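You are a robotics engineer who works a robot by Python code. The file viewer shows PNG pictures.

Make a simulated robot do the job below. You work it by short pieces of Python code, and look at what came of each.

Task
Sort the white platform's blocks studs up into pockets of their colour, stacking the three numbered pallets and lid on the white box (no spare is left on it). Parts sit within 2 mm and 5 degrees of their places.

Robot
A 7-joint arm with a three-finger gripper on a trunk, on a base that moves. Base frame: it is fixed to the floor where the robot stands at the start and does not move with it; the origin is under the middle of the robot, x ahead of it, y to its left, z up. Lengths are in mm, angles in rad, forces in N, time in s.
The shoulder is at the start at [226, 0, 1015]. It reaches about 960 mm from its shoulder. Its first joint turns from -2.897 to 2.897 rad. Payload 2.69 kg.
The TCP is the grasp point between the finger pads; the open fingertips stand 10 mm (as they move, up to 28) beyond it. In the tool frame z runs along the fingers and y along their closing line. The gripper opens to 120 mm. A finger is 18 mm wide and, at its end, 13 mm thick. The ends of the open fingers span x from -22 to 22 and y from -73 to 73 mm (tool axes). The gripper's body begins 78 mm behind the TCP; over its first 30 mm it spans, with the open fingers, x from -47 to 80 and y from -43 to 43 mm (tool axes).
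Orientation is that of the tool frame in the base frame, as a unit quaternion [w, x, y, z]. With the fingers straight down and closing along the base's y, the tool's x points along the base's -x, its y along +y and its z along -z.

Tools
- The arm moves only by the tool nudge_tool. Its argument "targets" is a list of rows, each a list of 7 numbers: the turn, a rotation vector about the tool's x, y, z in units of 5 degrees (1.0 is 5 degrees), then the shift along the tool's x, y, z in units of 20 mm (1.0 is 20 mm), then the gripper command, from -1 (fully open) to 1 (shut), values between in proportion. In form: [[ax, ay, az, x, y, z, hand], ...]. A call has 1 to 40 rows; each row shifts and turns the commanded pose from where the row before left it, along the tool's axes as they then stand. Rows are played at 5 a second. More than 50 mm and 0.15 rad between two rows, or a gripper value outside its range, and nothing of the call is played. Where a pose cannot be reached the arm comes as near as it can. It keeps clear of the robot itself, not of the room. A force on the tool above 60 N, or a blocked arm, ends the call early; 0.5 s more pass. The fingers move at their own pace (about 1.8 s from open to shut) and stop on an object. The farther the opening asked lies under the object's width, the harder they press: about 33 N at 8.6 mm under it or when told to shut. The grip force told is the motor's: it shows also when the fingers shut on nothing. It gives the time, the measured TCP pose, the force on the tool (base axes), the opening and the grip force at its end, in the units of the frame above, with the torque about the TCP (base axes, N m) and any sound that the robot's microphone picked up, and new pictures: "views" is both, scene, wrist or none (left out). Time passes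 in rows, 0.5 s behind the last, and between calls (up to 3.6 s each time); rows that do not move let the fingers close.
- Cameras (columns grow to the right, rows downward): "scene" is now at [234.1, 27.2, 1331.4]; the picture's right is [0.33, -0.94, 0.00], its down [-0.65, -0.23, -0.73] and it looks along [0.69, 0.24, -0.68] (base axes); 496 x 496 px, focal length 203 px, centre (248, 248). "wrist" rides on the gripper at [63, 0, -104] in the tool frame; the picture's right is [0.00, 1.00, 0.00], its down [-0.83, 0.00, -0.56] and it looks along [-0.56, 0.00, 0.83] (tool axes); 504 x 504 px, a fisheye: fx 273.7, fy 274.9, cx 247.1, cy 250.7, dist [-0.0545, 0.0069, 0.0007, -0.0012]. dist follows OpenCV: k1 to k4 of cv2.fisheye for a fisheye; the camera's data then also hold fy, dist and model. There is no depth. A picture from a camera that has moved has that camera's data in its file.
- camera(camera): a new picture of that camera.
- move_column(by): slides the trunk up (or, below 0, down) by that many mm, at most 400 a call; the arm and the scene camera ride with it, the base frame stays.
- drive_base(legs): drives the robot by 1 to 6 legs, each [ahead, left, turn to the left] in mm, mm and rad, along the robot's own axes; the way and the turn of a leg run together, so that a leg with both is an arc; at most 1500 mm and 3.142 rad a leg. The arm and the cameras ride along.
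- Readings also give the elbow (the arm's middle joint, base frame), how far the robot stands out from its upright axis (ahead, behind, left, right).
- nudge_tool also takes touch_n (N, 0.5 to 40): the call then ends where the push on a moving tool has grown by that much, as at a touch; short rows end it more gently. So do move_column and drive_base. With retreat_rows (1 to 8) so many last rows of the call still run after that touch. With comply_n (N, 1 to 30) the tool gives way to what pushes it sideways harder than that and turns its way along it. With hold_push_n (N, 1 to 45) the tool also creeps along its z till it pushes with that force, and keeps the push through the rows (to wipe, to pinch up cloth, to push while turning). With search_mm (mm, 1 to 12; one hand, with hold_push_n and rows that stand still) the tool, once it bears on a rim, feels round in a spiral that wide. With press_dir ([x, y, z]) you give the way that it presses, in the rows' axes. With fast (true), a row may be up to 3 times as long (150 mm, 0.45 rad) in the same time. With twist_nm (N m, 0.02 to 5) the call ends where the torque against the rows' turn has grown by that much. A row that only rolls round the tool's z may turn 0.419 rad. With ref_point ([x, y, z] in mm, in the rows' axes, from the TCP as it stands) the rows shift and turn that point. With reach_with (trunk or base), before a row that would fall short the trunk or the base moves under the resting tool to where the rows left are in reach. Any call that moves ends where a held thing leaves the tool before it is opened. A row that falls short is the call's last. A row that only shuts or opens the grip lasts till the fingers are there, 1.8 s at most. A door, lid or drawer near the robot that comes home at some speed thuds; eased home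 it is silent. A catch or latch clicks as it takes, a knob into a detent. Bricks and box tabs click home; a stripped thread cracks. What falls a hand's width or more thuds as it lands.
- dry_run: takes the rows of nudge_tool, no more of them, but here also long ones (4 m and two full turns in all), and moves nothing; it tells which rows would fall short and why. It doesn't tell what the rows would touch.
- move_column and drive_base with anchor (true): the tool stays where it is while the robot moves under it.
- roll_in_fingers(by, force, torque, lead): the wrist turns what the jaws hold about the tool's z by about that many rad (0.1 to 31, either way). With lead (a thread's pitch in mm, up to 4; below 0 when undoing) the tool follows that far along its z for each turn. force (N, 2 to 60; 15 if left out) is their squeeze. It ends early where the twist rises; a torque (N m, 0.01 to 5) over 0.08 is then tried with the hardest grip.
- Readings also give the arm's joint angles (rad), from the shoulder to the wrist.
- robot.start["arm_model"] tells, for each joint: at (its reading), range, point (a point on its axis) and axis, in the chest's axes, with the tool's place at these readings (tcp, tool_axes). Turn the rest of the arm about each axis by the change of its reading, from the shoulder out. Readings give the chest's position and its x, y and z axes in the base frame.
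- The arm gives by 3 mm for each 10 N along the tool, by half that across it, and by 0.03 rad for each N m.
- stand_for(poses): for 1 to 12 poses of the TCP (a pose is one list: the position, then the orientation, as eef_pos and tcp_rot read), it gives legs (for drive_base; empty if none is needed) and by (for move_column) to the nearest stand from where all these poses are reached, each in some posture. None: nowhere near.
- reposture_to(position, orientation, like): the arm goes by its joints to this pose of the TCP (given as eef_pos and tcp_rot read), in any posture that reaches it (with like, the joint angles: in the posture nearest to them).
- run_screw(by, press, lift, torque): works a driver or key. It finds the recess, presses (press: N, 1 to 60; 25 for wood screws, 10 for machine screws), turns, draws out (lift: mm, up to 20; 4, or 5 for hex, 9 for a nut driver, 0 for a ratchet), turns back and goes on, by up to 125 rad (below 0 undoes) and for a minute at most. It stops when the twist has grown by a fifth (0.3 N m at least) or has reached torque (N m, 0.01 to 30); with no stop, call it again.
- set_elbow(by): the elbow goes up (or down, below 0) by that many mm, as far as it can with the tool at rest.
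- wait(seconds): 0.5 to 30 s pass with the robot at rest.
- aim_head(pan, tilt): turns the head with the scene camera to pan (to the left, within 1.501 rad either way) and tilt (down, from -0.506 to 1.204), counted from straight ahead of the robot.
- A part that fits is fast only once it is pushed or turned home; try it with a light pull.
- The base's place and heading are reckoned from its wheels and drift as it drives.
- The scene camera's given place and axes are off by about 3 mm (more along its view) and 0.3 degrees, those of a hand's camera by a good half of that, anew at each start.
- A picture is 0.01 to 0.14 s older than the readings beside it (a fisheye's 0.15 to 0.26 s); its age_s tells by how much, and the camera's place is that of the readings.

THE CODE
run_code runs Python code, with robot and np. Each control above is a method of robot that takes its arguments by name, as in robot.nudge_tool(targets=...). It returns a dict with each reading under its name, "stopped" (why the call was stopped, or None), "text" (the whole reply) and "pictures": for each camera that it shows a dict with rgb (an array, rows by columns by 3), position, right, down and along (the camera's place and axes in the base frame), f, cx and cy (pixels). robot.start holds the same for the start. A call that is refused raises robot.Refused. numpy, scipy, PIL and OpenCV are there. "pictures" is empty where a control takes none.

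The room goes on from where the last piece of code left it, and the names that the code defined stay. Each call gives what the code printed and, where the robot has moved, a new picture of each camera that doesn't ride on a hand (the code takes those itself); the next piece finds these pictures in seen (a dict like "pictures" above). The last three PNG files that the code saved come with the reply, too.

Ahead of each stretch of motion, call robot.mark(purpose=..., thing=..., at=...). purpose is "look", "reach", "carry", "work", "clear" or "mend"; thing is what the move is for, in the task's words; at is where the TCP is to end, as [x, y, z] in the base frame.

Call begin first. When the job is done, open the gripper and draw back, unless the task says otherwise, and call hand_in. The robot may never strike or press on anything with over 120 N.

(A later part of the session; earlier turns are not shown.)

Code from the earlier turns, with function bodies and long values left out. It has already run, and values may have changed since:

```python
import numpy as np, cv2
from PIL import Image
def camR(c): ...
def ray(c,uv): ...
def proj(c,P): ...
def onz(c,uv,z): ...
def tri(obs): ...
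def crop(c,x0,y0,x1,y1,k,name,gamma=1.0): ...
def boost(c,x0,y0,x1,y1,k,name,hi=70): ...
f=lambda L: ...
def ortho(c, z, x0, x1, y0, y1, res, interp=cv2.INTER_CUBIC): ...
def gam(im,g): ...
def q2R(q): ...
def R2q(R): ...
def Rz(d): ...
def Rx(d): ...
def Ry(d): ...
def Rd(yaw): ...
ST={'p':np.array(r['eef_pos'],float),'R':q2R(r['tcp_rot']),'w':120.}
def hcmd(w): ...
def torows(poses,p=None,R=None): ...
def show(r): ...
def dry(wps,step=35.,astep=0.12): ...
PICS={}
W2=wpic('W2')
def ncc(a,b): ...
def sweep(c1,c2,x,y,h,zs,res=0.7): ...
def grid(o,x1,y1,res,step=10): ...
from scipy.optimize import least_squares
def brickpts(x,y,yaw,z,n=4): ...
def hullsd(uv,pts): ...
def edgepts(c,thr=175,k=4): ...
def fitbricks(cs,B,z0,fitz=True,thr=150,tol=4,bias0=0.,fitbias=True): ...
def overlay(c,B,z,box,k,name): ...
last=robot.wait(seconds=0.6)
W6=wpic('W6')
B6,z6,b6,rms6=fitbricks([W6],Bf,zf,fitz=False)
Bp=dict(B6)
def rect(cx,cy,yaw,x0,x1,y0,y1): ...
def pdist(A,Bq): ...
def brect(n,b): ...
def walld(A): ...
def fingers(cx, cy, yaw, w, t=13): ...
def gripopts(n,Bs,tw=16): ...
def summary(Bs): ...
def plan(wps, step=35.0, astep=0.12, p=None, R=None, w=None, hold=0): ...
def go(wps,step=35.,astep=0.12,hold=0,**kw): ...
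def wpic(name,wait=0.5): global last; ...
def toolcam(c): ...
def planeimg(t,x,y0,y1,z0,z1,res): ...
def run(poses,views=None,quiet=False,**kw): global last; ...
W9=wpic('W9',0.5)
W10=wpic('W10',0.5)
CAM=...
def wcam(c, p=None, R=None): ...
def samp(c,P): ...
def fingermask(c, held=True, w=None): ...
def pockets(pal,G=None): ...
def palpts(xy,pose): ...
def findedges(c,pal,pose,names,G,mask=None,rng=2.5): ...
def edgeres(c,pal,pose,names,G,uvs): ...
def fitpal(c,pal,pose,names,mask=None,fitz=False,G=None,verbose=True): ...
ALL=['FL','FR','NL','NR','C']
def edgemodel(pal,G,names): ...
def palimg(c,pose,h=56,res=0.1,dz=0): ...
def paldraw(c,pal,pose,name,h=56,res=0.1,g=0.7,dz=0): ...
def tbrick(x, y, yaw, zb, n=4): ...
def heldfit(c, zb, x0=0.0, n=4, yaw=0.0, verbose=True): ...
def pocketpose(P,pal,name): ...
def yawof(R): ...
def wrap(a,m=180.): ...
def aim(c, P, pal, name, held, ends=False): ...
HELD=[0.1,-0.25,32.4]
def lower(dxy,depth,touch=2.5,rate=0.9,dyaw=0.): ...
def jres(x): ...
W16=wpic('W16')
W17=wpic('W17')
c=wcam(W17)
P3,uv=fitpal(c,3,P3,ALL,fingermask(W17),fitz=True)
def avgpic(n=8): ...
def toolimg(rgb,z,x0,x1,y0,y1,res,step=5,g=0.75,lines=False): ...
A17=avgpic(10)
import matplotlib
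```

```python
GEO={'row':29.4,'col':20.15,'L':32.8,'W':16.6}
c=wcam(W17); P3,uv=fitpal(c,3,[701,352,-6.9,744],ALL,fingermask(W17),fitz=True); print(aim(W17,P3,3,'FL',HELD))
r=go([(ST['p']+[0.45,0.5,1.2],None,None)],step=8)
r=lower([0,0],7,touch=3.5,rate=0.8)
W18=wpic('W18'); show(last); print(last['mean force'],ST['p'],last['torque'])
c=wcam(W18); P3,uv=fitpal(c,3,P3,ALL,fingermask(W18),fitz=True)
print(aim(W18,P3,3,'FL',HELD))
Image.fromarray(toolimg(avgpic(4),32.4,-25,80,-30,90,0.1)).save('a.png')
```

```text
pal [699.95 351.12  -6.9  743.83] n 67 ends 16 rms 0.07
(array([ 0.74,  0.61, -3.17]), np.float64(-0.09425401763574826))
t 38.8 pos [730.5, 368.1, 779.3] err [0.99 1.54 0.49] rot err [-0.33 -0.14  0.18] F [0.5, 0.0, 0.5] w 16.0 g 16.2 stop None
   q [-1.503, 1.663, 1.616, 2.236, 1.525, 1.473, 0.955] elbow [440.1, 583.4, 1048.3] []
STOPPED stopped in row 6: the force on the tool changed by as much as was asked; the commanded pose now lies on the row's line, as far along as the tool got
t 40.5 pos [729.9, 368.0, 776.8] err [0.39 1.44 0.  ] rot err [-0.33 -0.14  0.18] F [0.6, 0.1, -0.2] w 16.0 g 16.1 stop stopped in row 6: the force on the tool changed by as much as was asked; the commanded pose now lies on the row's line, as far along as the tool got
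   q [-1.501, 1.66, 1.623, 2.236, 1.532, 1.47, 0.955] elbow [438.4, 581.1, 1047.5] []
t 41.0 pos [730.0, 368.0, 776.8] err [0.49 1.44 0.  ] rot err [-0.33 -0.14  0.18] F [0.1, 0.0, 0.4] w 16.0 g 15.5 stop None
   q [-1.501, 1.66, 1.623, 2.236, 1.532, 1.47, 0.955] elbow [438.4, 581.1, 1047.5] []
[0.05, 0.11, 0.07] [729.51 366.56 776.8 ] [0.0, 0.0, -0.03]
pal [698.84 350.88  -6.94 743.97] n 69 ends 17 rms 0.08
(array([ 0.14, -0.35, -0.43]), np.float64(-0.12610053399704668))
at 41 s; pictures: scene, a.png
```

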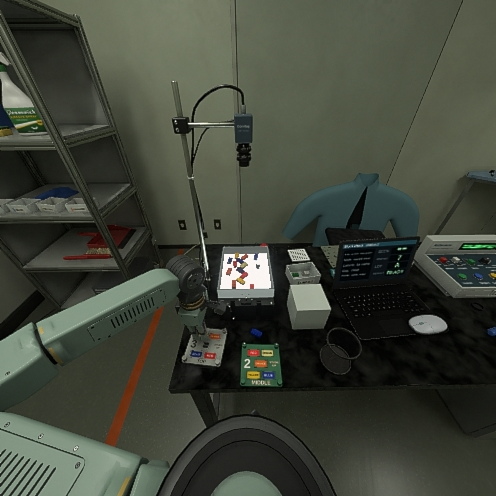

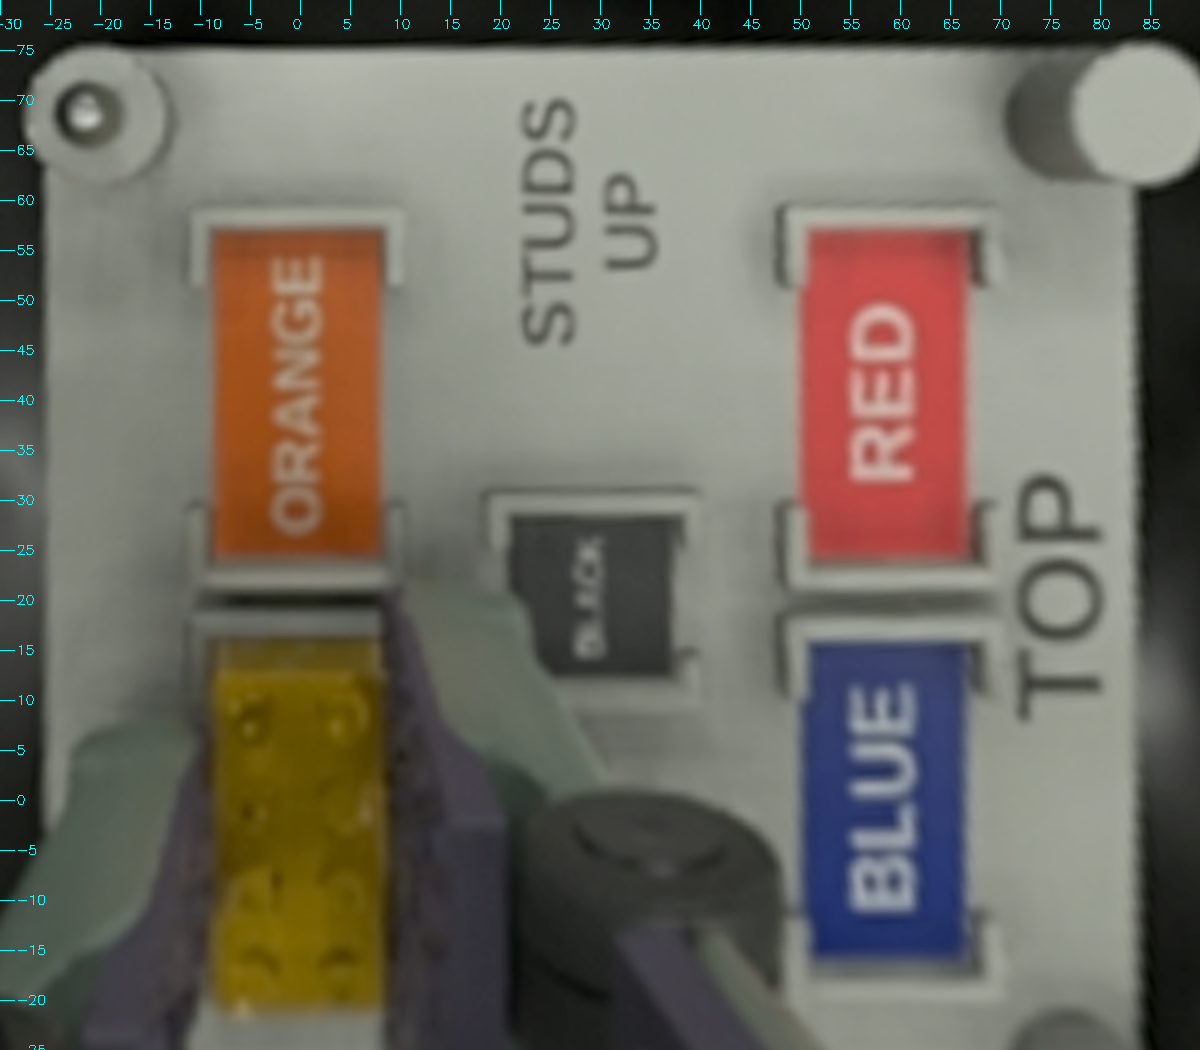

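```python
def gripopts(n,Bs,tw=14,mo=11):
    b=Bs[n]; out=[]
    near=[m for m in Bs if m!=n and np.linalg.norm(Bs[m][:2]-b[:2])<65]; Rr={m:brect(m,Bs[m]) for m in near}
    for k in range(4):
        yaw=b[2]+90*k; wd=15.8 if (k%2==0 or n=='K') else 31.8
        offs=np.arange(-mo,mo+.1,1) if (k%2==0 and n!='K') else np.arange(-7,7.1,1)
        for o in offs:
            c=b[:2]+o*Rz(yaw)[:2,0]
            F=fingers(*c,yaw,wd)
            cl=min([pdist(f_,Rr[m]) for f_ in F for m in near]+[50])
            cw=min(walld(f_) for f_ in fingers(*c,yaw,wd,tw))
            out.append((k,o,round(min(cl,cw),1),round(cl,1),round(cw,1)))
    return out
Bp={n:Bp[n]+[0.2,0.6,0] for n in Bp if n!='Y2'}
cur={n:b for n,b in Bp.items() if n not in('R1','K','B3')}
for it in range(8):
    print('--',list(cur)); summary(cur)
    rem=[n for n in cur if max(x[2] for x in gripopts(n,cur))>=1.0]
    if not rem: break
    for n in rem: cur.pop(n)
```

```text
-- ['O1', 'Y1', 'R2', 'P', 'O2', 'C', 'R3', 'B1', 'B2', 'O3', 'Y3']
O1  yaw    1.5 | k0:  -3.0 (off -11:   5.3)| k1:  -2.5 (off +7:   4.5)| k2: -12.7 (off +11:  -4.5)| k3: -12.8 (off -7:  -7.5)
Y1  yaw   50.2 | k0: -12.6 (off -11:  -6.3)| k1:   1.0 (off -1:   1.7)| k2:  -9.4 (off -5:  -8.5)| k3:  -8.8 (off +7:  -3.6)
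R2  yaw  -41.1 | k0: -10.1 (off +10:  -4.1)| k1:  -9.8 (off +2:  -9.7)| k2:  -6.8 (off +2:  -4.9)| k3:  -9.5 (off -7:  -8.8)
P   yaw   48.2 | k0:  -7.6 (off -2:  -5.6)| k1:  -9.9 (off +0:  -9.9)| k2:  -8.5 (off -8:  -5.3)| k3: -10.1 (off +7:  -8.0)
O2  yaw  -13.7 | k0:  -2.4 (off +11:   0.3)| k1:  -4.5 (off -3:  -2.2)| k2:   0.8 (off +0:   0.8)| k3:  -2.2 (off +0:  -2.2)
C   yaw  -41.2 | k0: -10.4 (off +10:  -4.2)| k1:  -8.5 (off -1:  -8.3)| k2:  -7.2 (off +3:  -4.4)| k3:  -8.4 (off +0:  -8.4)
R3  yaw    9.1 | k0: -11.2 (off -9:  -8.0)| k1:  -7.2 (off +0:  -7.2)| k2: -12.2 (off +7:  -7.8)| k3: -14.6 (off +1: -14.1)
B1  yaw  -10.4 | k0:  -8.4 (off +8:  -1.7)| k1:  -6.3 (off +2:  -4.8)| k2:  -9.2 (off +10:  -5.9)| k3:  -9.5 (off -7:  -2.5)
B2  yaw   47.4 | k0: -11.2 (off +7:  -7.6)| k1: -11.3 (off +2: -10.0)| k2:  -7.6 (off +0:  -7.6)| k3: -10.5 (off +7:  -8.6)
O3  yaw  -41.4 | k0:  -5.9 (off +0:  -5.9)| k1: -10.2 (off -3:  -7.7)| k2:  -0.4 (off -3:   1.9)| k3: -11.5 (off +6:  -7.5)
Y3  yaw   -7.1 | k0:  -7.5 (off +1:  -6.5)| k1: -15.9 (off -7: -12.5)| k2:  -8.7 (off -4:  -5.5)| k3: -13.3 (off +5: -12.6)
-- ['R2', 'P', 'O2', 'C', 'R3', 'B1', 'B2', 'Y3']
R2  yaw  -41.1 | k0: -10.1 (off +10:  -4.1)| k1:   1.8 (off -7:   8.8)| k2:  -6.8 (off +11:   4.2)| k3:  -2.2 (off +0:  -2.2)
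P   yaw   48.2 | k0:  -7.6 (off -2:  -5.6)| k1:  -9.9 (off +0:  -9.9)| k2:  -8.5 (off -8:  -5.3)| k3: -10.1 (off +7:  -8.0)
O2  yaw  -13.7 | k0:  -2.4 (off +11:   0.3)| k1:  -4.5 (off -3:  -2.2)| k2:   0.8 (off +0:   0.8)| k3:  -2.2 (off +0:  -2.2)
C   yaw  -41.2 | k0: -10.4 (off +10:  -4.2)| k1:  -8.5 (off -1:  -8.3)| k2:  -7.2 (off +3:  -4.4)| k3:  -8.4 (off +0:  -8.4)
R3  yaw    9.1 | k0: -11.2 (off -9:  -8.0)| k1:  -7.2 (off +0:  -7.2)| k2: -12.2 (off +7:  -7.8)| k3: -14.6 (off +1: -14.1)
B1  yaw  -10.4 | k0:  -8.4 (off +8:  -1.7)| k1:  -6.3 (off +2:  -4.8)| k2:  -9.2 (off +10:  -5.9)| k3:  -9.5 (off -7:  -2.5)
B2  yaw   47.4 | k0: -11.2 (off +9:  -5.5)| k1: -11.3 (off +2: -10.0)| k2:  -7.5 (off +11:  -1.1)| k3: -10.5 (off +7:  -8.6)
Y3  yaw   -7.1 | k0:  -7.5 (off +1:  -6.5)| k1: -15.9 (off -7: -12.5)| k2:  -8.7 (off -4:  -5.5)| k3: -13.3 (off +5: -12.6)
-- ['P', 'O2', 'C', 'R3', 'B1', 'B2', 'Y3']
P   yaw   48.2 | k0:  -7.6 (off -11:   3.4)| k1:  -4.9 (off +6:  -1.2)| k2:  -8.5 (off -8:  -5.3)| k3:  -6.1 (off +7:  -2.0)
O2  yaw  -13.7 | k0:  -2.4 (off +11:   0.3)| k1:  -4.5 (off -3:  -2.2)| k2:   0.8 (off +0:   0.8)| k3:  -2.2 (off +0:  -2.2)
C   yaw  -41.2 | k0: -10.4 (off +10:  -4.2)| k1:  -8.5 (off -1:  -8.3)| k2:  -7.2 (off +3:  -4.4)| k3:  -8.4 (off +0:  -8.4)
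R3  yaw    9.1 | k0: -11.2 (off -9:  -8.0)| k1:  -7.2 (off +0:  -7.2)| k2: -12.2 (off +7:  -7.8)| k3: -14.6 (off +1: -14.1)
B1  yaw  -10.4 | k0:  -8.4 (off +8:  -1.7)| k1:  -6.3 (off +2:  -4.8)| k2:  -9.2 (off +10:  -5.9)| k3:  -9.5 (off -7:  -2.5)
B2  yaw   47.4 | k0: -11.2 (off +9:  -5.5)| k1: -11.3 (off +2: -10.0)| k2:  -7.5 (off +11:  -1.1)| k3: -10.5 (off +7:  -8.6)
Y3  yaw   -7.1 | k0:  -7.5 (off +1:  -6.5)| k1: -15.9 (off -7: -12.5)| k2:  -8.7 (off -4:  -5.5)| k3: -13.3 (off +5: -12.6)
-- ['O2', 'C', 'R3', 'B1', 'B2', 'Y3']
O2  yaw  -13.7 | k0:  -2.4 (off +11:   0.3)| k1:  -4.5 (off -3:  -2.2)| k2:   0.8 (off -3:   1.5)| k3:  -2.2 (off +7:  -1.2)
C   yaw  -41.2 | k0: -10.4 (off +10:  -4.2)| k1:  -8.5 (off -7:  -1.5)| k2:  -7.2 (off +6:  -1.2)| k3:  -2.0 (off +1:  -1.9)
R3  yaw    9.1 | k0: -11.2 (off -9:  -8.0)| k1:  -7.1 (off +0:  -7.1)| k2: -12.2 (off +10:  -6.5)| k3: -14.6 (off +1: -14.1)
B1  yaw  -10.4 | k0:  -8.4 (off +8:  -1.7)| k1:  -6.3 (off +2:  -4.8)| k2:  -9.2 (off +10:  -5.9)| k3:  -9.5 (off -7:  -2.5)
B2  yaw   47.4 | k0: -11.2 (off +9:  -5.5)| k1: -11.3 (off +2: -10.0)| k2:  -7.5 (off +11:  -1.1)| k3: -10.5 (off +7:  -8.6)
Y3  yaw   -7.1 | k0:  -7.5 (off +1:  -6.5)| k1: -15.9 (off -7: -12.5)| k2:  -8.7 (off -4:  -5.5)| k3: -13.3 (off +5: -12.6)
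-- ['C', 'R3', 'B1', 'B2', 'Y3']
C   yaw  -41.2 | k0: -10.4 (off +10:  -4.2)| k1:  -8.5 (off -7:  -1.5)| k2:  -7.2 (off +6:  -1.2)| k3:  -2.0 (off +1:  -1.9)
R3  yaw    9.1 | k0: -11.2 (off -11:  -5.8)| k1:  -7.1 (off +3:  -5.1)| k2: -12.2 (off +10:  -6.5)| k3: -14.6 (off +1: -14.1)
B1  yaw  -10.4 | k0:  -8.4 (off +8:  -1.7)| k1:  -6.3 (off +2:  -4.8)| k2:  -9.2 (off +10:  -5.9)| k3:  -9.5 (off -7:  -2.5)
B2  yaw   47.4 | k0: -11.2 (off +9:  -5.5)| k1: -11.3 (off +2: -10.0)| k2:  -7.5 (off +11:  -1.1)| k3: -10.5 (off +7:  -8.6)
Y3  yaw   -7.1 | k0:  -7.5 (off +1:  -6.5)| k1: -15.9 (off -7: -12.5)| k2:  -8.7 (off -4:  -5.5)| k3: -13.3 (off +5: -12.6)
at 41 s; pictures: none, as the robot has not moved
```

```python
FILLED={1:set(),2:set(),3:set()}
def palmask(c,pal,pose,m=None):
    m=np.zeros((504,504),np.uint8) if m is None else m.copy()
    def box(x,y,hx,hy,h):
        q=np.array([[x+a*hx,y+b*hy,z] for a in(-1,1) for b in(-1,1) for z in(0,h)])@Rz(pose[2]).T+[pose[0],pose[1],pose[3]]
        cv2.fillConvexPoly(m,cv2.convexHull(np.round(proj(c,q)).astype(np.int32)),1)
    for n in FILLED[pal]:
        x,y,L=pockets(pal)[n]; box(x,y,9.5,L/2+1,12)
    for a in(-1,1):
        for b in(-1,1): box(48*a,48*b,7.5,7.5,14 if a<0 else 19)
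    return m
TR=0.25;TH=58
def palortho(c,pose,mask=None):
    X,Y=np.meshgrid(np.arange(TH,-TH,-TR),np.arange(TH,-TH,-TR),indexing='ij')
    P=np.stack([X,Y,0*X],-1)@Rz(pose[2]).T+[pose[0],pose[1],pose[3]]
    uv=proj(c,P).astype(np.float32)
    g=cv2.remap(c['rgb'].astype(np.float32).mean(2),uv[...,0],uv[...,1],cv2.INTER_LINEAR)
    v=cv2.remap(np.ones((504,504),np.float32) if mask is None else (1-mask).astype(np.float32),uv[...,0],uv[...,1],cv2.INTER_NEAREST)
    v[np.hypot(uv[...,0]-247,uv[...,1]-251)>285]=0
    g=np.log(g+15); bp=cv2.GaussianBlur(g,(0,0),1.6)-cv2.GaussianBlur(g,(0,0),6)
    return bp,cv2.erode(v,np.ones((9,9),np.uint8))
TMPL={}
def addtmpl(c,pal,pose,mask):
    bp,v=palortho(c,pose,mask); w=v*(150/np.linalg.norm(c['position']-[pose[0],pose[1],pose[3]]))**4
    a,b=TMPL.get(pal,(0,0)); TMPL[pal]=(a+bp*w,b+w)
def patchlist(pal):
    L=[(0,-30,7,5),(0,-38,7,5),(3,-45,5,4),(6,38,7,9),(-6,38,7,9)]
    L+=[(-47,y,4.5,7) for y in((-7,7) if pal==3 else (-17,-6,6,17))]
    for n,(x,y,l) in pockets(pal).items():
        if n not in FILLED[pal] and l>20: L+=[(x,y+s*6,4.5,6) for s in(-1,1)]
    return L
def findpatches(c,pal,pose,mask,rng=2.5):
    if pal not in TMPL: return np.zeros((0,2)),np.zeros((0,2))
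    bp,v=palortho(c,pose,mask); a,w=TMPL[pal]; T=(a/np.maximum(w,1e-6)).astype(np.float32); k=int(rng/TR); xy=[];uv=[]
    for x,y,hx,hy in patchlist(pal):
        r0,r1,c0,c1=[int(round(t)) for t in((TH-x-hx)/TR,(TH-x+hx)/TR,(TH-y-hy)/TR,(TH-y+hy)/TR)]
        if v[r0:r1,c0:c1].mean()<0.97 or (w[r0:r1,c0:c1]>0).mean()<0.99: continue
        s=cv2.matchTemplate(bp[r0-k:r1+k,c0-k:c1+k].astype(np.float32),T[r0:r1,c0:c1],cv2.TM_CCOEFF_NORMED)
        i,j=np.unravel_index(s.argmax(),s.shape)
        if s[i,j]<0.72 or min(i,j)==0 or max(i,j)==2*k: continue
        di=0.5*(s[i-1,j]-s[i+1,j])/(s[i-1,j]-2*s[i,j]+s[i+1,j]); dj=0.5*(s[i,j-1]-s[i,j+1])/(s[i,j-1]-2*s[i,j]+s[i,j+1])
        xy.append((x,y)); uv.append(proj(c,palpts(np.array([[x-(i+di-k)*TR,y-(j+dj-k)*TR]]),pose))[0])
    return np.array(xy).reshape(-1,2),np.array(uv).reshape(-1,2)
HALF={1:55.,2:55.,3:55.}
def findouter(c,pal,pose,mask,rng=2.5):
    camp=Rz(pose[2]).T@(c['position']-[pose[0],pose[1],pose[3]]); ts=np.arange(-rng,rng+1e-6,0.1); NR=[];UV=[]
    for nr in np.array([(1,0),(-1,0),(0,1),(0,-1)],float):
        if camp[:2]@nr>HALF[pal]+2: continue
        for t in np.linspace(-38,38,14):
            xy=nr*HALF[pal]+t*nr[::-1]; col,uv=samp(c,palpts(xy+ts[:,None]*nr,pose))
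            if uv.min()<3 or uv.max()>500 or np.hypot(*(uv[0]-[247,251]))>280 or mask[np.round(uv[:,1]).astype(int),np.round(uv[:,0]).astype(int)].any(): continue
            a=col[:5].mean(0); b=col[-5:].mean(0)
            if np.linalg.norm(a-b)<35: continue
            f=(col-a)@(b-a)/((b-a)@(b-a)); j=np.where((f[:-1]<0.5)&(f[1:]>=0.5))[0]
            if len(j)!=1: continue
            j=j[0]; NR.append(nr); UV.append(uv[j]+(0.5-f[j])/(f[j+1]-f[j])*(uv[j+1]-uv[j]))
    return np.array(NR).reshape(-1,2),np.array(UV).reshape(-1,2)
def topal(c,uv,pose): return ((onz(c,uv,pose[3])-[pose[0],pose[1],pose[3]])@Rz(pose[2]))[:,:2] if len(uv) else np.zeros((0,2))
def fitpal2(c,pal,pose,fm,verbose=True,outer=True,rngs=(3.5,2.2,1.8)):
    pose=np.array(pose,float); names=[n for n in ALL if n not in FILLED[pal]]
    for rng in rngs:
        mask=palmask(c,pal,pose,fm)
        uvs=findedges(c,pal,pose,names,GEO,mask,rng) if names else np.zeros((0,2)); pxy,puv=findpatches(c,pal,pose,mask,rng); onr,ouv=findouter(c,pal,pose,mask,rng); z0=pose[3]
        def parts(x):
            return (edgeres(c,pal,x,names,GEO,uvs) if (~np.isnan(uvs[:,0])).any() else np.zeros(0)),(topal(c,puv,x)-pxy).ravel(),((topal(c,ouv,x)*onr).sum(1)-HALF[pal])
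        def fn(x):
            a,b,d=parts(x); return np.r_[a,2*b,d*(0.7 if outer else 0),(x[3]-z0)*0.02]
        so=least_squares(fn,pose,loss='soft_l1',f_scale=0.2); pose=so.x
    a,b,d=parts(pose); rm=lambda e:(len(e),round(float(np.sqrt(np.mean(e**2))),2) if len(e) else 0)
    if verbose: print('pal',pal,pose,'labels',rm(a),'text',rm(b),'outer',rm(d),{tuple(int(t) for t in k):round(float(d[(onr==k).all(1)].mean()),2) for k in np.unique(onr,axis=0)})
    return pose
for nm in('W11','W12','W13','W14','W17','W18'):
    c=PICS[nm]; cc=wcam(c); fm=fingermask(c); P_=fitpal2(cc,3,[699.5,351.5,-6.9,744],fm,outer=False); addtmpl(cc,3,P_,palmask(cc,3,P_,fm))
P3=P_
fm=fingermask(W2,False); c2=wcam(W2)
P_=fitpal2(c2,3,[698,354.5,-6.4,742],fm,outer=False); addtmpl(c2,3,P_,palmask(c2,3,P_,fm))
P2=fitpal2(c2,2,[644.3,193.5,-1.5,742],fm,outer=False); addtmpl(c2,2,P2,palmask(c2,2,P2,fm))
Image.fromarray(np.hstack([np.clip(128+400*TMPL[k][0]/np.maximum(TMPL[k][1],1e-6),0,255).astype(np.uint8) for k in(3,2)])).save('a.png')
```

```text
pal 3 [698.79 352.75  -6.72 742.62] labels (77, 0.05) text (0, 0) outer (39, 0.29) {(-1, 0): -0.23, (0, -1): -0.21, (1, 0): -0.38}
pal 3 [698.04 351.63  -6.87 743.82] labels (68, 0.08) text (18, 0.03) outer (37, 0.32) {(-1, 0): -0.3, (0, -1): -0.25, (1, 0): -0.4}
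pal 3 [698.42 351.55  -6.91 742.97] labels (66, 0.11) text (18, 0.02) outer (37, 0.35) {(-1, 0): -0.3, (0, -1): -0.26, (1, 0): -0.46}
pal 3 [698.7  351.93  -6.92 741.99] labels (68, 0.18) text (20, 0.02) outer (37, 0.34) {(-1, 0): -0.29, (0, -1): -0.32, (1, 0): -0.39}
pal 3 [699.93 351.15  -6.92 743.77] labels (67, 0.07) text (20, 0.02) outer (37, 0.34) {(-1, 0): -0.33, (0, -1): -0.26, (1, 0): -0.4}
pal 3 [698.82 350.94  -6.9  743.9 ] labels (69, 0.08) text (20, 0.02) outer (37, 0.32) {(-1, 0): -0.29, (0, -1): -0.27, (1, 0): -0.4}
pal 3 [698.71 355.59  -6.61 739.27] labels (108, 0.19) text (20, 0.11) outer (36, 0.13) {(-1, 0): 0.08, (0, 1): 0.14, (1, 0): -0.03}
pal 2 [644.34 192.45  -1.62 739.85] labels (125, 0.21) text (0, 0) outer (39, 0.6) {(-1, 0): -0.18, (0, -1): -0.81, (1, 0): -0.28}
at 41 s; pictures: a.png
```

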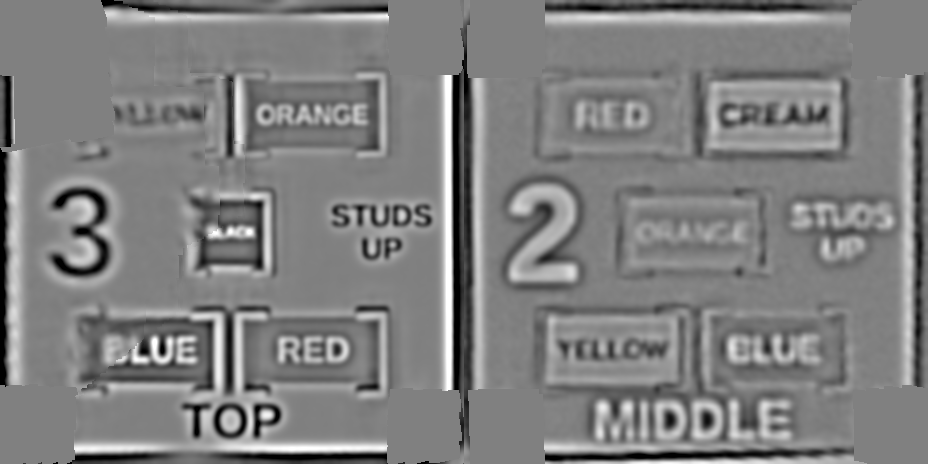

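```python
HALF={1:54.7,2:54.7,3:54.7}
robot.mark(purpose='clear',thing='yellow block',at=list(ST['p']+[0,0,30]))
r=run([(ST['p'].copy(),ST['R'],17.4)])
if r['gripper_force']>1.5: r=run([(ST['p'].copy(),ST['R'],21)])
r=go([(ST['p']+[0,0,8],None,None),(ST['p']+[0,0,32],None,22)],step=[6,15])
FILLED[3].add('FL')
W19=wpic('W19'); cc=wcam(W19); fm=fingermask(W19,False)
P3=fitpal2(cc,3,P3,fm); addtmpl(cc,3,P3,palmask(cc,3,P3,fm))
crop(W19,150,60,400,280,4.5,'a.png',0.75)
```

```text
t 41.9 pos [730.0, 368.0, 776.8] err [0.49 1.44 0.  ] rot err [-0.33 -0.14  0.18] F [0.0, 0.6, -0.8] w 17.2 g 0.0 stop None
   q [-1.501, 1.66, 1.623, 2.236, 1.532, 1.47, 0.955] elbow [438.4, 581.1, 1047.5] []
t 43.1 pos [729.7, 367.9, 810.0] err [0.19 1.34 1.2 ] rot err [-0.18 -0.31  0.18] F [0.0, -0.4, 0.4] w 22.2 g 0.1 stop None
   q [-1.504, 1.7, 1.546, 2.232, 1.454, 1.506, 0.96] elbow [437.8, 581.3, 1062.5] []
pal 3 [697.59 351.42  -6.87 743.63] labels (74, 0.08) text (20, 0.03) outer (43, 0.09) {(-1, 0): 0.04, (0, -1): 0.04, (0, 1): -0.14, (1, 0): -0.01}
at 44 s; pictures: scene, a.png
```

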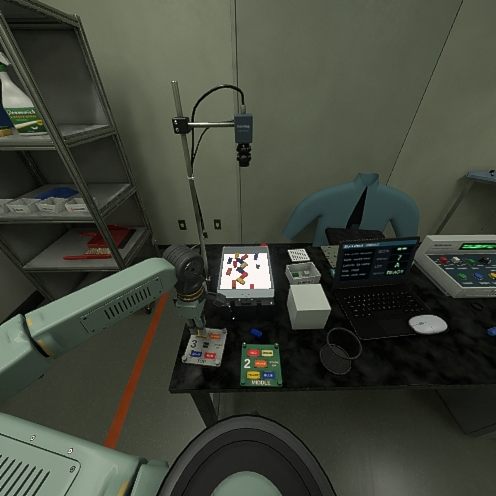

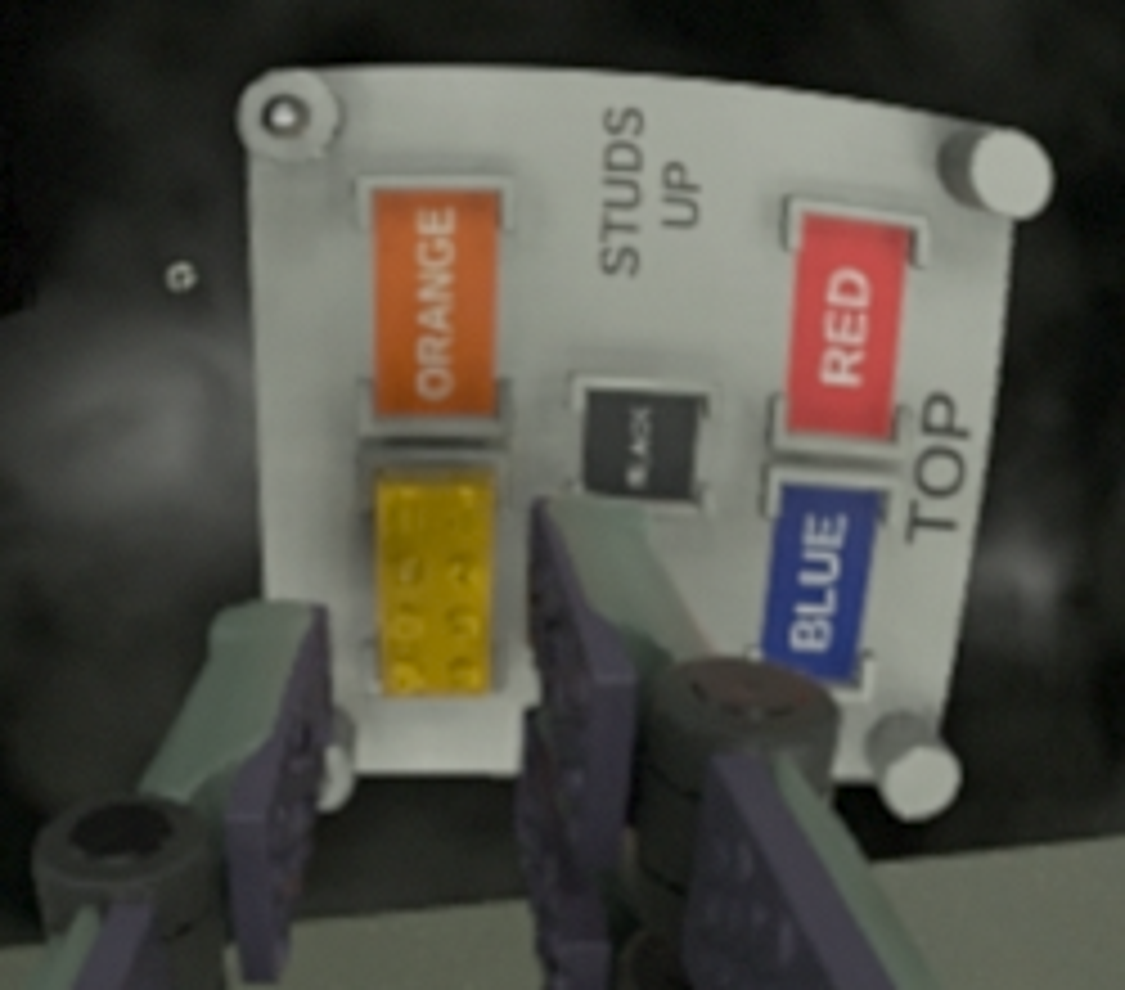

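```python
BIAS=-0.4
def medge(c,fm):
    e=edgepts(c,150)
    if fm is not None:
        d=cv2.dilate(fm,np.ones((3,3),np.uint8)); e=e[d[np.clip(np.round(e[:,1]).astype(int),0,503),np.clip(np.round(e[:,0]).astype(int),0,503)]==0]
    return e
def nst(n): return 2 if n=='K' else 4
def fitone(c,e,n,b,z,others):
    b=np.array(b,float)
    Do=np.min([hullsd(proj(c,brickpts(*others[m],z,nst(m))),e) for m in others]+[np.full(len(e),99.)],0)
    for tl in(3.5,2,1.5):
        D=hullsd(proj(c,brickpts(*b,z,nst(n))),e); s=e[(np.abs(D-BIAS)<tl)&(Do>np.maximum(D,1.0))]
        if len(s)<40: return b,0
        b0=b.copy()
        b=least_squares(lambda x:np.r_[hullsd(proj(c,brickpts(*x,z,nst(n))),s)-BIAS,(x-b0)*0.3],b,loss='soft_l1',f_scale=0.5,max_nfev=12).x
    return b,len(s)
def xf(b,g):
    return np.r_[Rz(g[2])[:2,:2]@(b[:2]-[920,233])+[920+g[0],233+g[1]],b[2]+g[2]]
def ixf(b,g):
    return np.r_[Rz(-g[2])[:2,:2]@(b[:2]-[920+g[0],233+g[1]])+[920,233],b[2]-g[2]]
def seeplat(c0,M,held=False,verbose=True,g0=None,fm=None):
    c=wcam(c0); e=medge(c,fingermask(c0,held) if fm is None else fm); g=np.array([0,0,0,827.5]) if g0 is None else np.array(g0,float)
    names=[n for n in M if (lambda uv:10<uv[0]<494 and 10<uv[1]<360)(proj(c,[M[n][0],M[n][1],830]))]
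    for tl in(7,3.5,1.8):
        D=np.array([hullsd(proj(c,brickpts(*xf(M[n],g),g[3],nst(n))),e) for n in names]+[np.full(len(e),99.)]); j=D.argmin(0); ok=np.abs(D.min(0)-BIAS)<tl
        sel=[e[ok&(j==i)][::2] for i in range(len(names))]
        ew=e[D.min(0)>tl+1]
        def wres(g,pts):
            q=(onz(c,pts,g[3])[:,:2]-[920+g[0],233+g[1]])@Rz(g[2]+FLOOR[4])[:2,:2]
            return np.c_[FLOOR[0]-q[:,0],q[:,0]-FLOOR[1],FLOOR[2]-q[:,1],q[:,1]-FLOOR[3]]
        cp=(c['position'][:2]-[920,233]); seeable=np.array([cp[0]>FLOOR[0]+2,cp[0]<FLOOR[1]-2,cp[1]>FLOOR[2]+2,cp[1]<FLOOR[3]-2])
        Wd=wres(g,ew); wi=Wd.argmax(1); k=(np.abs(Wd.max(1))<tl*0.7)&seeable[wi]; ew=ew[k][::6]; wi=wi[k][::6]
        def res(g):
            o=[hullsd(proj(c,brickpts(*xf(M[n],g),g[3],nst(n))),s)-BIAS for n,s in zip(names,sel) if len(s)]
            if len(ew): o.append(wres(g,ew)[np.arange(len(ew)),wi]*1.2)
            return np.concatenate(o)
        so=least_squares(res,g,loss='soft_l1',f_scale=0.5,max_nfev=12); g=so.x
    cur={n:xf(M[n],g) for n in M}; out=dict(cur); cnt={}
    for n in names:
        out[n],cnt[n]=fitone(c,e,n,cur[n],g[3],{m:cur[m] for m in M if m!=n and np.linalg.norm(cur[m][:2]-cur[n][:2])<50})
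    if verbose: print('plat',g,'floor in tool',round(c0['tcp'][2]-g[3],2),'rms',np.sqrt(np.mean(so.fun**2)).round(2),'moved',{n:(out[n]-cur[n]).round(1).tolist() for n in names if np.abs((out[n]-cur[n])/[0.7,0.7,2]).max()>1})
    return g,out,cnt
c=wcam(W6); o=fitbricks([c],{**Bp,'Y2':B6['Y2']},827.,fitz=True,bias0=BIAS,fitbias=False); print(o[1:])
o=fitbricks([c],o[0],827.0,fitz=False,bias0=BIAS,fitbias=False); MAP=o[0]; zmap=827.0
e=edgepts(c,150); q=onz(c,e,zmap)[:,:2]-[920,233]
def fres(x):
    p=q@Rz(x[4])[:2,:2]; d=np.c_[x[0]-p[:,0],p[:,0]-x[1],x[2]-p[:,1],p[:,1]-x[3]].max(1); return d
FLOOR=np.array([-107,106,-84,84,0.5])
for tl in(3,1.2):
    k=np.abs(fres(FLOOR))<tl; FLOOR=least_squares(lambda x:fres(x)[k],FLOOR,loss='soft_l1',f_scale=0.3).x
print(FLOOR)
WALL=rect(920,233,FLOOR[4],*FLOOR[:4])
for nm in('W6','W7','W8'): seeplat(PICS[nm],MAP,fm=fingermask(PICS[nm],False))
M_={n:MAP[n] for n in MAP if n!='Y2'}
seeplat(W9,M_,True); seeplat(W10,M_,True)
MAP=M_
```

```text
(np.float64(825.9349929676742), np.float64(-0.40000888468286266), np.float64(0.33144008664258817))
[-106.89  106.73  -84.32   85.19    0.51]
plat [  0.02   0.    -0.   826.94] floor in tool 61.46 rms 0.34 moved {}
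plat [  0.35   0.97   0.02 827.43] floor in tool 61.77 rms 0.36 moved {}
plat [  0.31   0.75  -0.05 827.74] floor in tool 28.46 rms 0.34 moved {}
plat [ -0.24   0.04  -0.03 827.16] floor in tool 32.24 rms 0.31 moved {}
plat [  0.56   1.1   -0.03 827.7 ] floor in tool 77.3 rms 0.34 moved {}
at 44 s; pictures: none, as the robot has not moved
```

```python
def clearance(n,M,k,off,bias,w,dyaw=0.):
    b=M[n]; yaw=b[2]+90*k+dyaw; c=b[:2]+Rz(yaw)[:2,:2]@[off,bias]
    F=fingers(*c,yaw,w,13.2)
    own=min(pdist(f_,brect(n,b)) for f_ in F)
    oth=min([pdist(f_,brect(m,M[m])) for f_ in F for m in M if m!=n and np.linalg.norm(M[m][:2]-b[:2])<70]+[50])
    return own,oth,min(walld(f_) for f_ in fingers(*c,yaw,w,14))
def bestgrip(n,M,k,offs,maxm=3.2):
    wd=15.8 if (k%2==0 or n=='K') else 31.8; best=None
    for off in offs:
        for w in np.arange(wd+1.2,wd+2*maxm+.01,0.4):
            for bias in np.arange(-2,2.01,0.25):
                cl=clearance(n,M,k,off,bias,w); s=min(cl)-0.1*abs(bias)-0.02*abs(off)
                if best is None or s>best[0]: best=(s,float(off),float(bias),float(w),np.round(cl,1))
    return best[1:]
GP=np.array([0.3,0.7,0,827.4])
def via(p1,R1,w=None,zc=902.):
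    # waypoints from the present pose to p1, over the platform's rim
    p0=ST['p']; R_0=ST['R']; y0=yawof(R_0); y1=yawof(R1)
    y0=wrap(y0-100,360)+100; y1=wrap(y1-100,360)+100
    pts=[]
    if p0[0]<800 and p1[0]>800:
        a=p0+(p1-p0)*np.clip((765-p0[0])/(p1[0]-p0[0]),0.1,0.6); b=p0+(p1-p0)*np.clip((845-p0[0])/(p1[0]-p0[0]),0.5,1.0)
        pts=[np.r_[a[:2]*0.7+p0[:2]*0.3,max(p0[2],870)],np.r_[a[:2],zc],np.r_[b[:2],zc]]
        if np.linalg.norm(b[:2]-p1[:2])>25: pts.append(np.r_[p1[:2]*0.8+b[:2]*0.2,892])
    elif p0[0]>800 and p1[0]<800:
        a=p0+(p1-p0)*np.clip((845-p0[0])/(p1[0]-p0[0]),0.0,0.6); b=p0+(p1-p0)*np.clip((765-p0[0])/(p1[0]-p0[0]),0.4,0.9)
        if np.linalg.norm(a[:2]-p0[:2])>25: pts.append(np.r_[p0[:2]*0.8+a[:2]*0.2,896])
        pts+=[np.r_[a[:2],zc+2],np.r_[b[:2],zc+2],np.r_[p1[:2],p1[2]+35]]
    pts.append(np.array(p1,float))
    d=np.cumsum(np.linalg.norm(np.diff(np.array([p0]+pts),axis=0),axis=1))
    # the turn is made above the rim, and done before the last leg
    u0=0.; u1=d[-2] if len(d)>1 else d[-1]
    return [(q,Rd(y0+(y1-y0)*np.clip((x-u0)/(u1-u0),0,1)),w) for q,x in zip(pts,d)]
def calib(c): 
    return c['tcp']-c['cmd'][0]
def grippose(b,k,off,bias):
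    yaw=b[2]+90*k; return b[:2]+Rz(yaw)[:2,:2]@[off,bias+0.25],yaw
def approach(n,k,offs,thing,maxm=3.2,zh=873.):
    global G
    off,bias,w,cl=bestgrip(n,MAP,k,offs,maxm); G=dict(n=n,k=k,off=off,bias=bias,w=w,thing=thing); print(G,cl)
    xy,yaw=grippose(xf(MAP[n],GP),k,off,bias); p1=np.r_[xy,zh]-[0.3,1.3,0.2]
    robot.mark(purpose='reach',thing=thing,at=[float(xy[0]),float(xy[1]),860.])
    go(via(p1,Rd(yaw),w),step=38,astep=0.14)
    return lookgrip()
def lookgrip(img=True):
    c=wpic('g%d'%len(PICS)); g,out,cnt=seeplat(c,MAP,g0=GP); n=G['n']
    xy,yaw=grippose(out[n],G['k'],G['off'],G['bias']); dy=wrap(yaw-yawof(c['Rt']),360)
    tip=c['tcp']+c['Rt']@[0,0,30]
    G['d']=np.r_[xy-tip[:2],g[3]+G.get('zb',32.5)-c['tcp'][2]]; G['dy']=dy; G['pic']=c
    for m in out:
        if cnt.get(m,0)>150 and np.abs((ixf(out[m],g)-MAP[m])/[0.8,0.8,2.5]).max()>1: MAP[m]=ixf(out[m],g)
    print('to grip',G['d'],round(dy,2),'pts',cnt.get(n))
    if img: overlay(wcam(c),out,g[3],(110,100,390,340),3,'a.png')
    return c
approach('O1',0,range(-10,-6),'orange block');
```

```text
{'n': 'O1', 'k': 0, 'off': -10.0, 'bias': 0.25, 'w': 21.399999999999984, 'thing': 'orange block'} [ 2.5  2.5 13.4]
t 46.6 pos [849.0, 274.6, 871.8] err [ 0.44  1.93 -1.  ] rot err [-0.23 -0.   -0.02] F [0.0, 0.2, -0.4] w 21.1 g 0.0 stop None
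   q [-1.051, 1.696, 1.421, 1.876, 1.405, 1.674, 2.271] elbow [586.5, 523.4, 1066.4] []
plat [  0.34   0.25   0.03 826.9 ] floor in tool 44.8 rms 0.36 moved {'B2': [-1.0, -1.3, 3.2]}
to grip [ -0.1   -1.16 -12.3 ] -0.52 pts 280
at 47 s; pictures: scene, a.png
```

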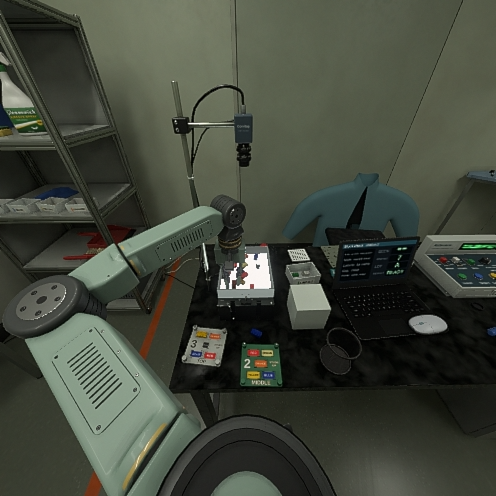

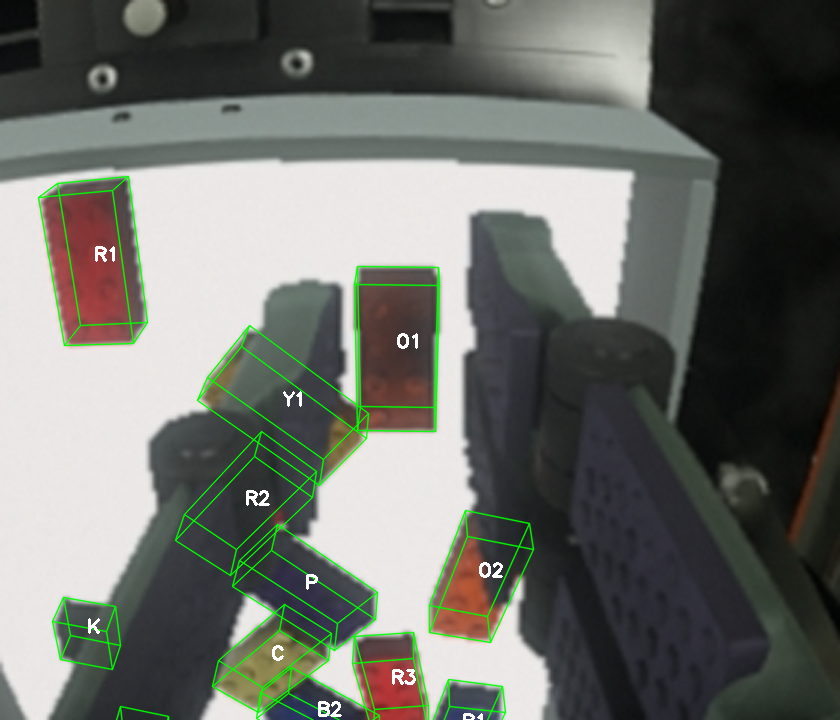

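```python
def heldpose(c,zb,n,x0,ends):
    # held block's centre in the tool frame from its outline against the white floor
    cam=dict(CAM); cam['rgb']=c['rgb']; ns=nst(n); hl=7.9 if (ends or ns==2) else 15.9; hw=15.9 if (ends and ns==4) else 7.9; ts=np.arange(-3.5,3.5,0.05); est=[]
    def cross(P,ts):
        col,uv=samp(cam,P); g=col[:,2]; a=g[:12].mean(); b=g[-10:].mean()
        if b<200 or a>130: return np.nan
        j=np.where((g[:-1]<150)&(g[1:]>=150))[0]
        return ts[j[0]] if len(j)==1 else np.nan
    ys=np.linspace(-hw+1.3,hw-1.3,int(hw*1.5))
    near=np.array([cross(np.c_[x0+hl+ts,0*ts+y-0.25,0*ts+zb],ts) for y in ys])+0.2
    yf=np.array([y for y in ys if abs((abs(y)%8)-4)>1.8])
    far=-np.array([cross(np.c_[x0-hl-ts,0*ts+y-0.25,0*ts+zb-9.6],ts) for y in yf])-0.25
    a=np.nanmedian(near) if (~np.isnan(near)).sum()>2 else np.nan; b=np.nanmedian(far) if (~np.isnan(far)).sum()>1 else np.nan
    ok=~np.isnan(near); sl=np.degrees(np.polyfit(ys[ok],near[ok],1)[0]) if ok.sum()>4 else np.nan
    return x0+a,x0+b,sl
def grab(dxy=(0,0),squeeze=5.):
    global HELD
    n=G['n']; ends=(G['k']%2==1 and n!='K'); wd=31.8 if ends else 15.8
    p0=ST['p'].copy(); d=G['d']+[dxy[0],dxy[1],0]; R=Rz(G['dy'])@ST['R']; m=int(np.ceil(-d[2]/3.5))
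    poses=[(p0+[d[0],d[1],d[2]*(i+1)/m],R,ST['w']) for i in range(m)]
    r=run(poses,touch_n=4.0,quiet=True)
    if r['stopped']: show(r); return False
    r=run([(ST['p'].copy(),ST['R'],wd-squeeze)])
    return True
def inhand():
    global HELD
    n=G['n']; ends=(G['k']%2==1 and n!='K'); G['ends']=ends
    c=wpic('h%d'%len(PICS),0.5); M={m:MAP[m] for m in MAP if m!=n}
    fm=fingermask(c,True); uv=proj(CAM,tbrick(G['off'],0,90*ends,32.5,nst(n))); cv2.fillConvexPoly(fm,cv2.convexHull(np.round((uv-uv.mean(0))*1.15+uv.mean(0)).astype(np.int32)),1)
    g,out,cnt=seeplat(c,M,g0=GP,fm=fm); zb=c['tcp'][2]-g[3]
    for m in out:
        if cnt.get(m,0)>150 and np.abs((ixf(out[m],g)-MAP[m])/[0.8,0.8,2.5]).max()>1: MAP[m]=ixf(out[m],g)
    a,b,sl=heldpose(c,zb,n,G['off'],ends); HELD=[np.nanmean([a,b]),-0.25,zb]; print('held',np.round(HELD,2),'near,far',round(a,2),round(b,2),'skew',round(sl,1),'w',c['w'])
    Image.fromarray(toolimg(c['rgb'],zb,-40,35,-35,35,0.1)).save('b.png')
    return c
G['off']=-9.
if grab((1.0,0)): inhand()
```

```text
t 49.1 pos [850.4, 271.4, 859.5] err [ 0.94 -0.1  -1.  ] rot err [ 0.   -0.11  0.04] F [0.4, 0.3, -0.5] w 16.0 g 16.1 stop None
   q [-1.047, 1.681, 1.442, 1.881, 1.426, 1.656, 2.274] elbow [587.5, 519.2, 1057.1] []
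plat [  0.46  -0.91  -0.07 827.07] floor in tool 32.43 rms 0.58 moved {}
held [-8.73 -0.25 32.43] near,far -8.95 -8.5 skew 0.5 w 16.0
at 50 s; pictures: scene, b.png
```

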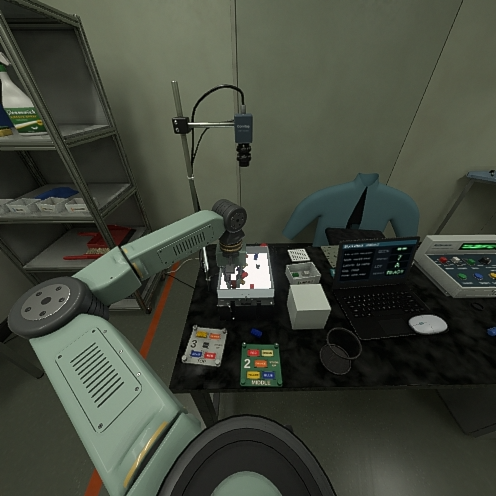

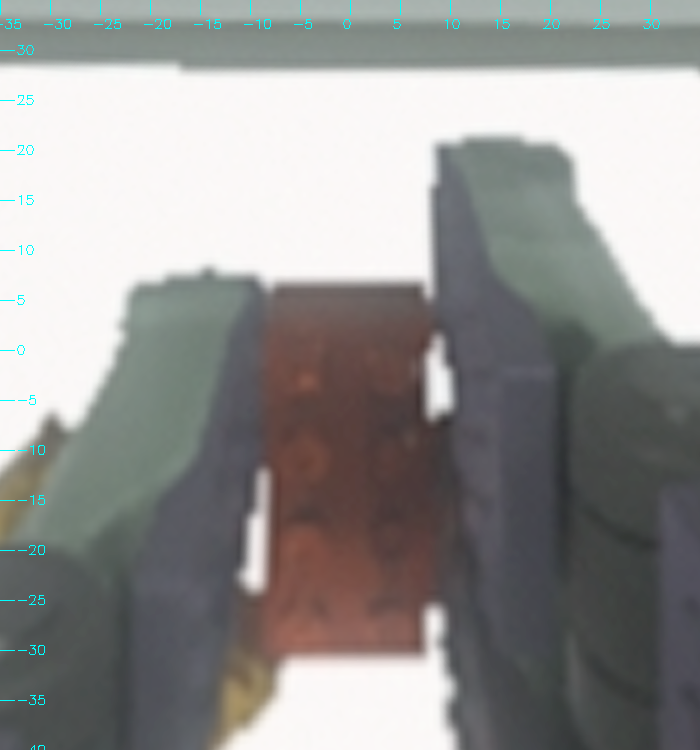

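```python
PAL={3:P3.copy(),2:np.array([644.3,191.5,-1.62,743.6])}
PAL[3]=np.array([698.4,351.4,-6.9,743.7])
def carry(pal,name,hyaw,h=12.):
    # hyaw: hand yaw relative to the pallet
    G.update(pal=pal,pk=name); P=PAL[pal]; R=Rd(P[2]+hyaw)
    p1=pocketpose(P,pal,name)-R@np.array(HELD)+[0,0,h]-[0,1.4,0]
    robot.mark(purpose='carry',thing=G['thing'],at=[float(v) for v in p1-[0,0,h]])
    p0=ST['p'].copy(); w=[(p0+[0,0,16],ST['R'],None)]
    ST['p']=p0+[0,0,16]; w+=via(p1,R); ST['p']=p0
    go(w,step=[14]+[38]*(len(w)-2)+[20],astep=0.14)
    MAP.pop(G['n'],None)
    return lookplace()
def lookplace(verbose=True):
    c=wpic('p%d'%len(PICS)); cc=wcam(c); pal=G['pal']; fm=fingermask(c,True)
    uv=proj(CAM,tbrick(HELD[0],0,90*G['ends'],HELD[2],nst(G['n']))); cv2.fillConvexPoly(fm,cv2.convexHull(np.round((uv-uv.mean(0))*1.12+uv.mean(0)).astype(np.int32)),1)
    P=fitpal2(cc,pal,PAL[pal],fm,verbose)
    if len(FILLED[pal])<=2: addtmpl(cc,pal,P,palmask(cc,pal,P,fm))
    pk=pocketpose(P,pal,G['pk']); dy=wrap(P[2]-yawof(c['Rt']),90)
    d=pk-(c['tcp']+Rz(dy)@c['Rt']@np.array(HELD)); G['d'],G['dy'],G['pic']=d,dy,c; PAL[pal]=PAL[pal]*0.5+P*0.5
    print('to pocket',d,round(dy,2),'Fz',last['mean force'])
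    return c
def showplace(name='a.png',x0=-35,x1=80):
    c=G['pic']; o=toolimg(c['rgb'],HELD[2],x0,x1,-70,70,0.14,step=10)
    q=tbrick(HELD[0],HELD[1],90*G['ends'],HELD[2],nst(G['n']))[:8:2]
    cv2.rectangle(o,(int((q[:,1].min()+70)/0.14),int((x1-q[:,0].max())/0.14)),(int((q[:,1].max()+70)/0.14),int((x1-q[:,0].min())/0.14)),(0,255,0),1)
    Image.fromarray(o).save(name)
def step_to(h,gain=1.0):
    d=G['d']; go([(ST['p']+[gain*d[0],gain*d[1],d[2]+h],Rz(G['dy'])@ST['R'],None)],step=6,quiet=True); return lookplace()
carry(3,'FR',90); step_to(4.0); showplace()
```

```text
t 53.1 pos [723.5, 318.9, 786.9] err [-0.37  1.07 -1.23] rot err [-0.09 -0.08 -0.07] F [-0.3, -0.1, 0.6] w 16.0 g 15.6 stop None
   q [-1.41, 1.71, 1.609, 2.302, 1.489, 1.447, 0.803] elbow [470.7, 573.2, 1064.3] []
pal 3 [698.38 352.52  -6.75 743.46] labels (7, 0.03) text (0, 0) outer (11, 0.04) {(-1, 0): 0.0, (0, 1): 0.0}
to pocket [  0.64   1.41 -11.08] 0.22 Fz [-0.41, 0.15, 0.09]
pal 3 [698.04 352.68  -6.58 744.27] labels (9, 0.05) text (0, 0) outer (12, 0.04) {(-1, 0): -0.0, (0, 1): -0.0}
to pocket [-0.51 -0.55 -4.78] 0.39 Fz [0.26, 0.39, 0.07]
at 55 s; pictures: scene, a.png
```

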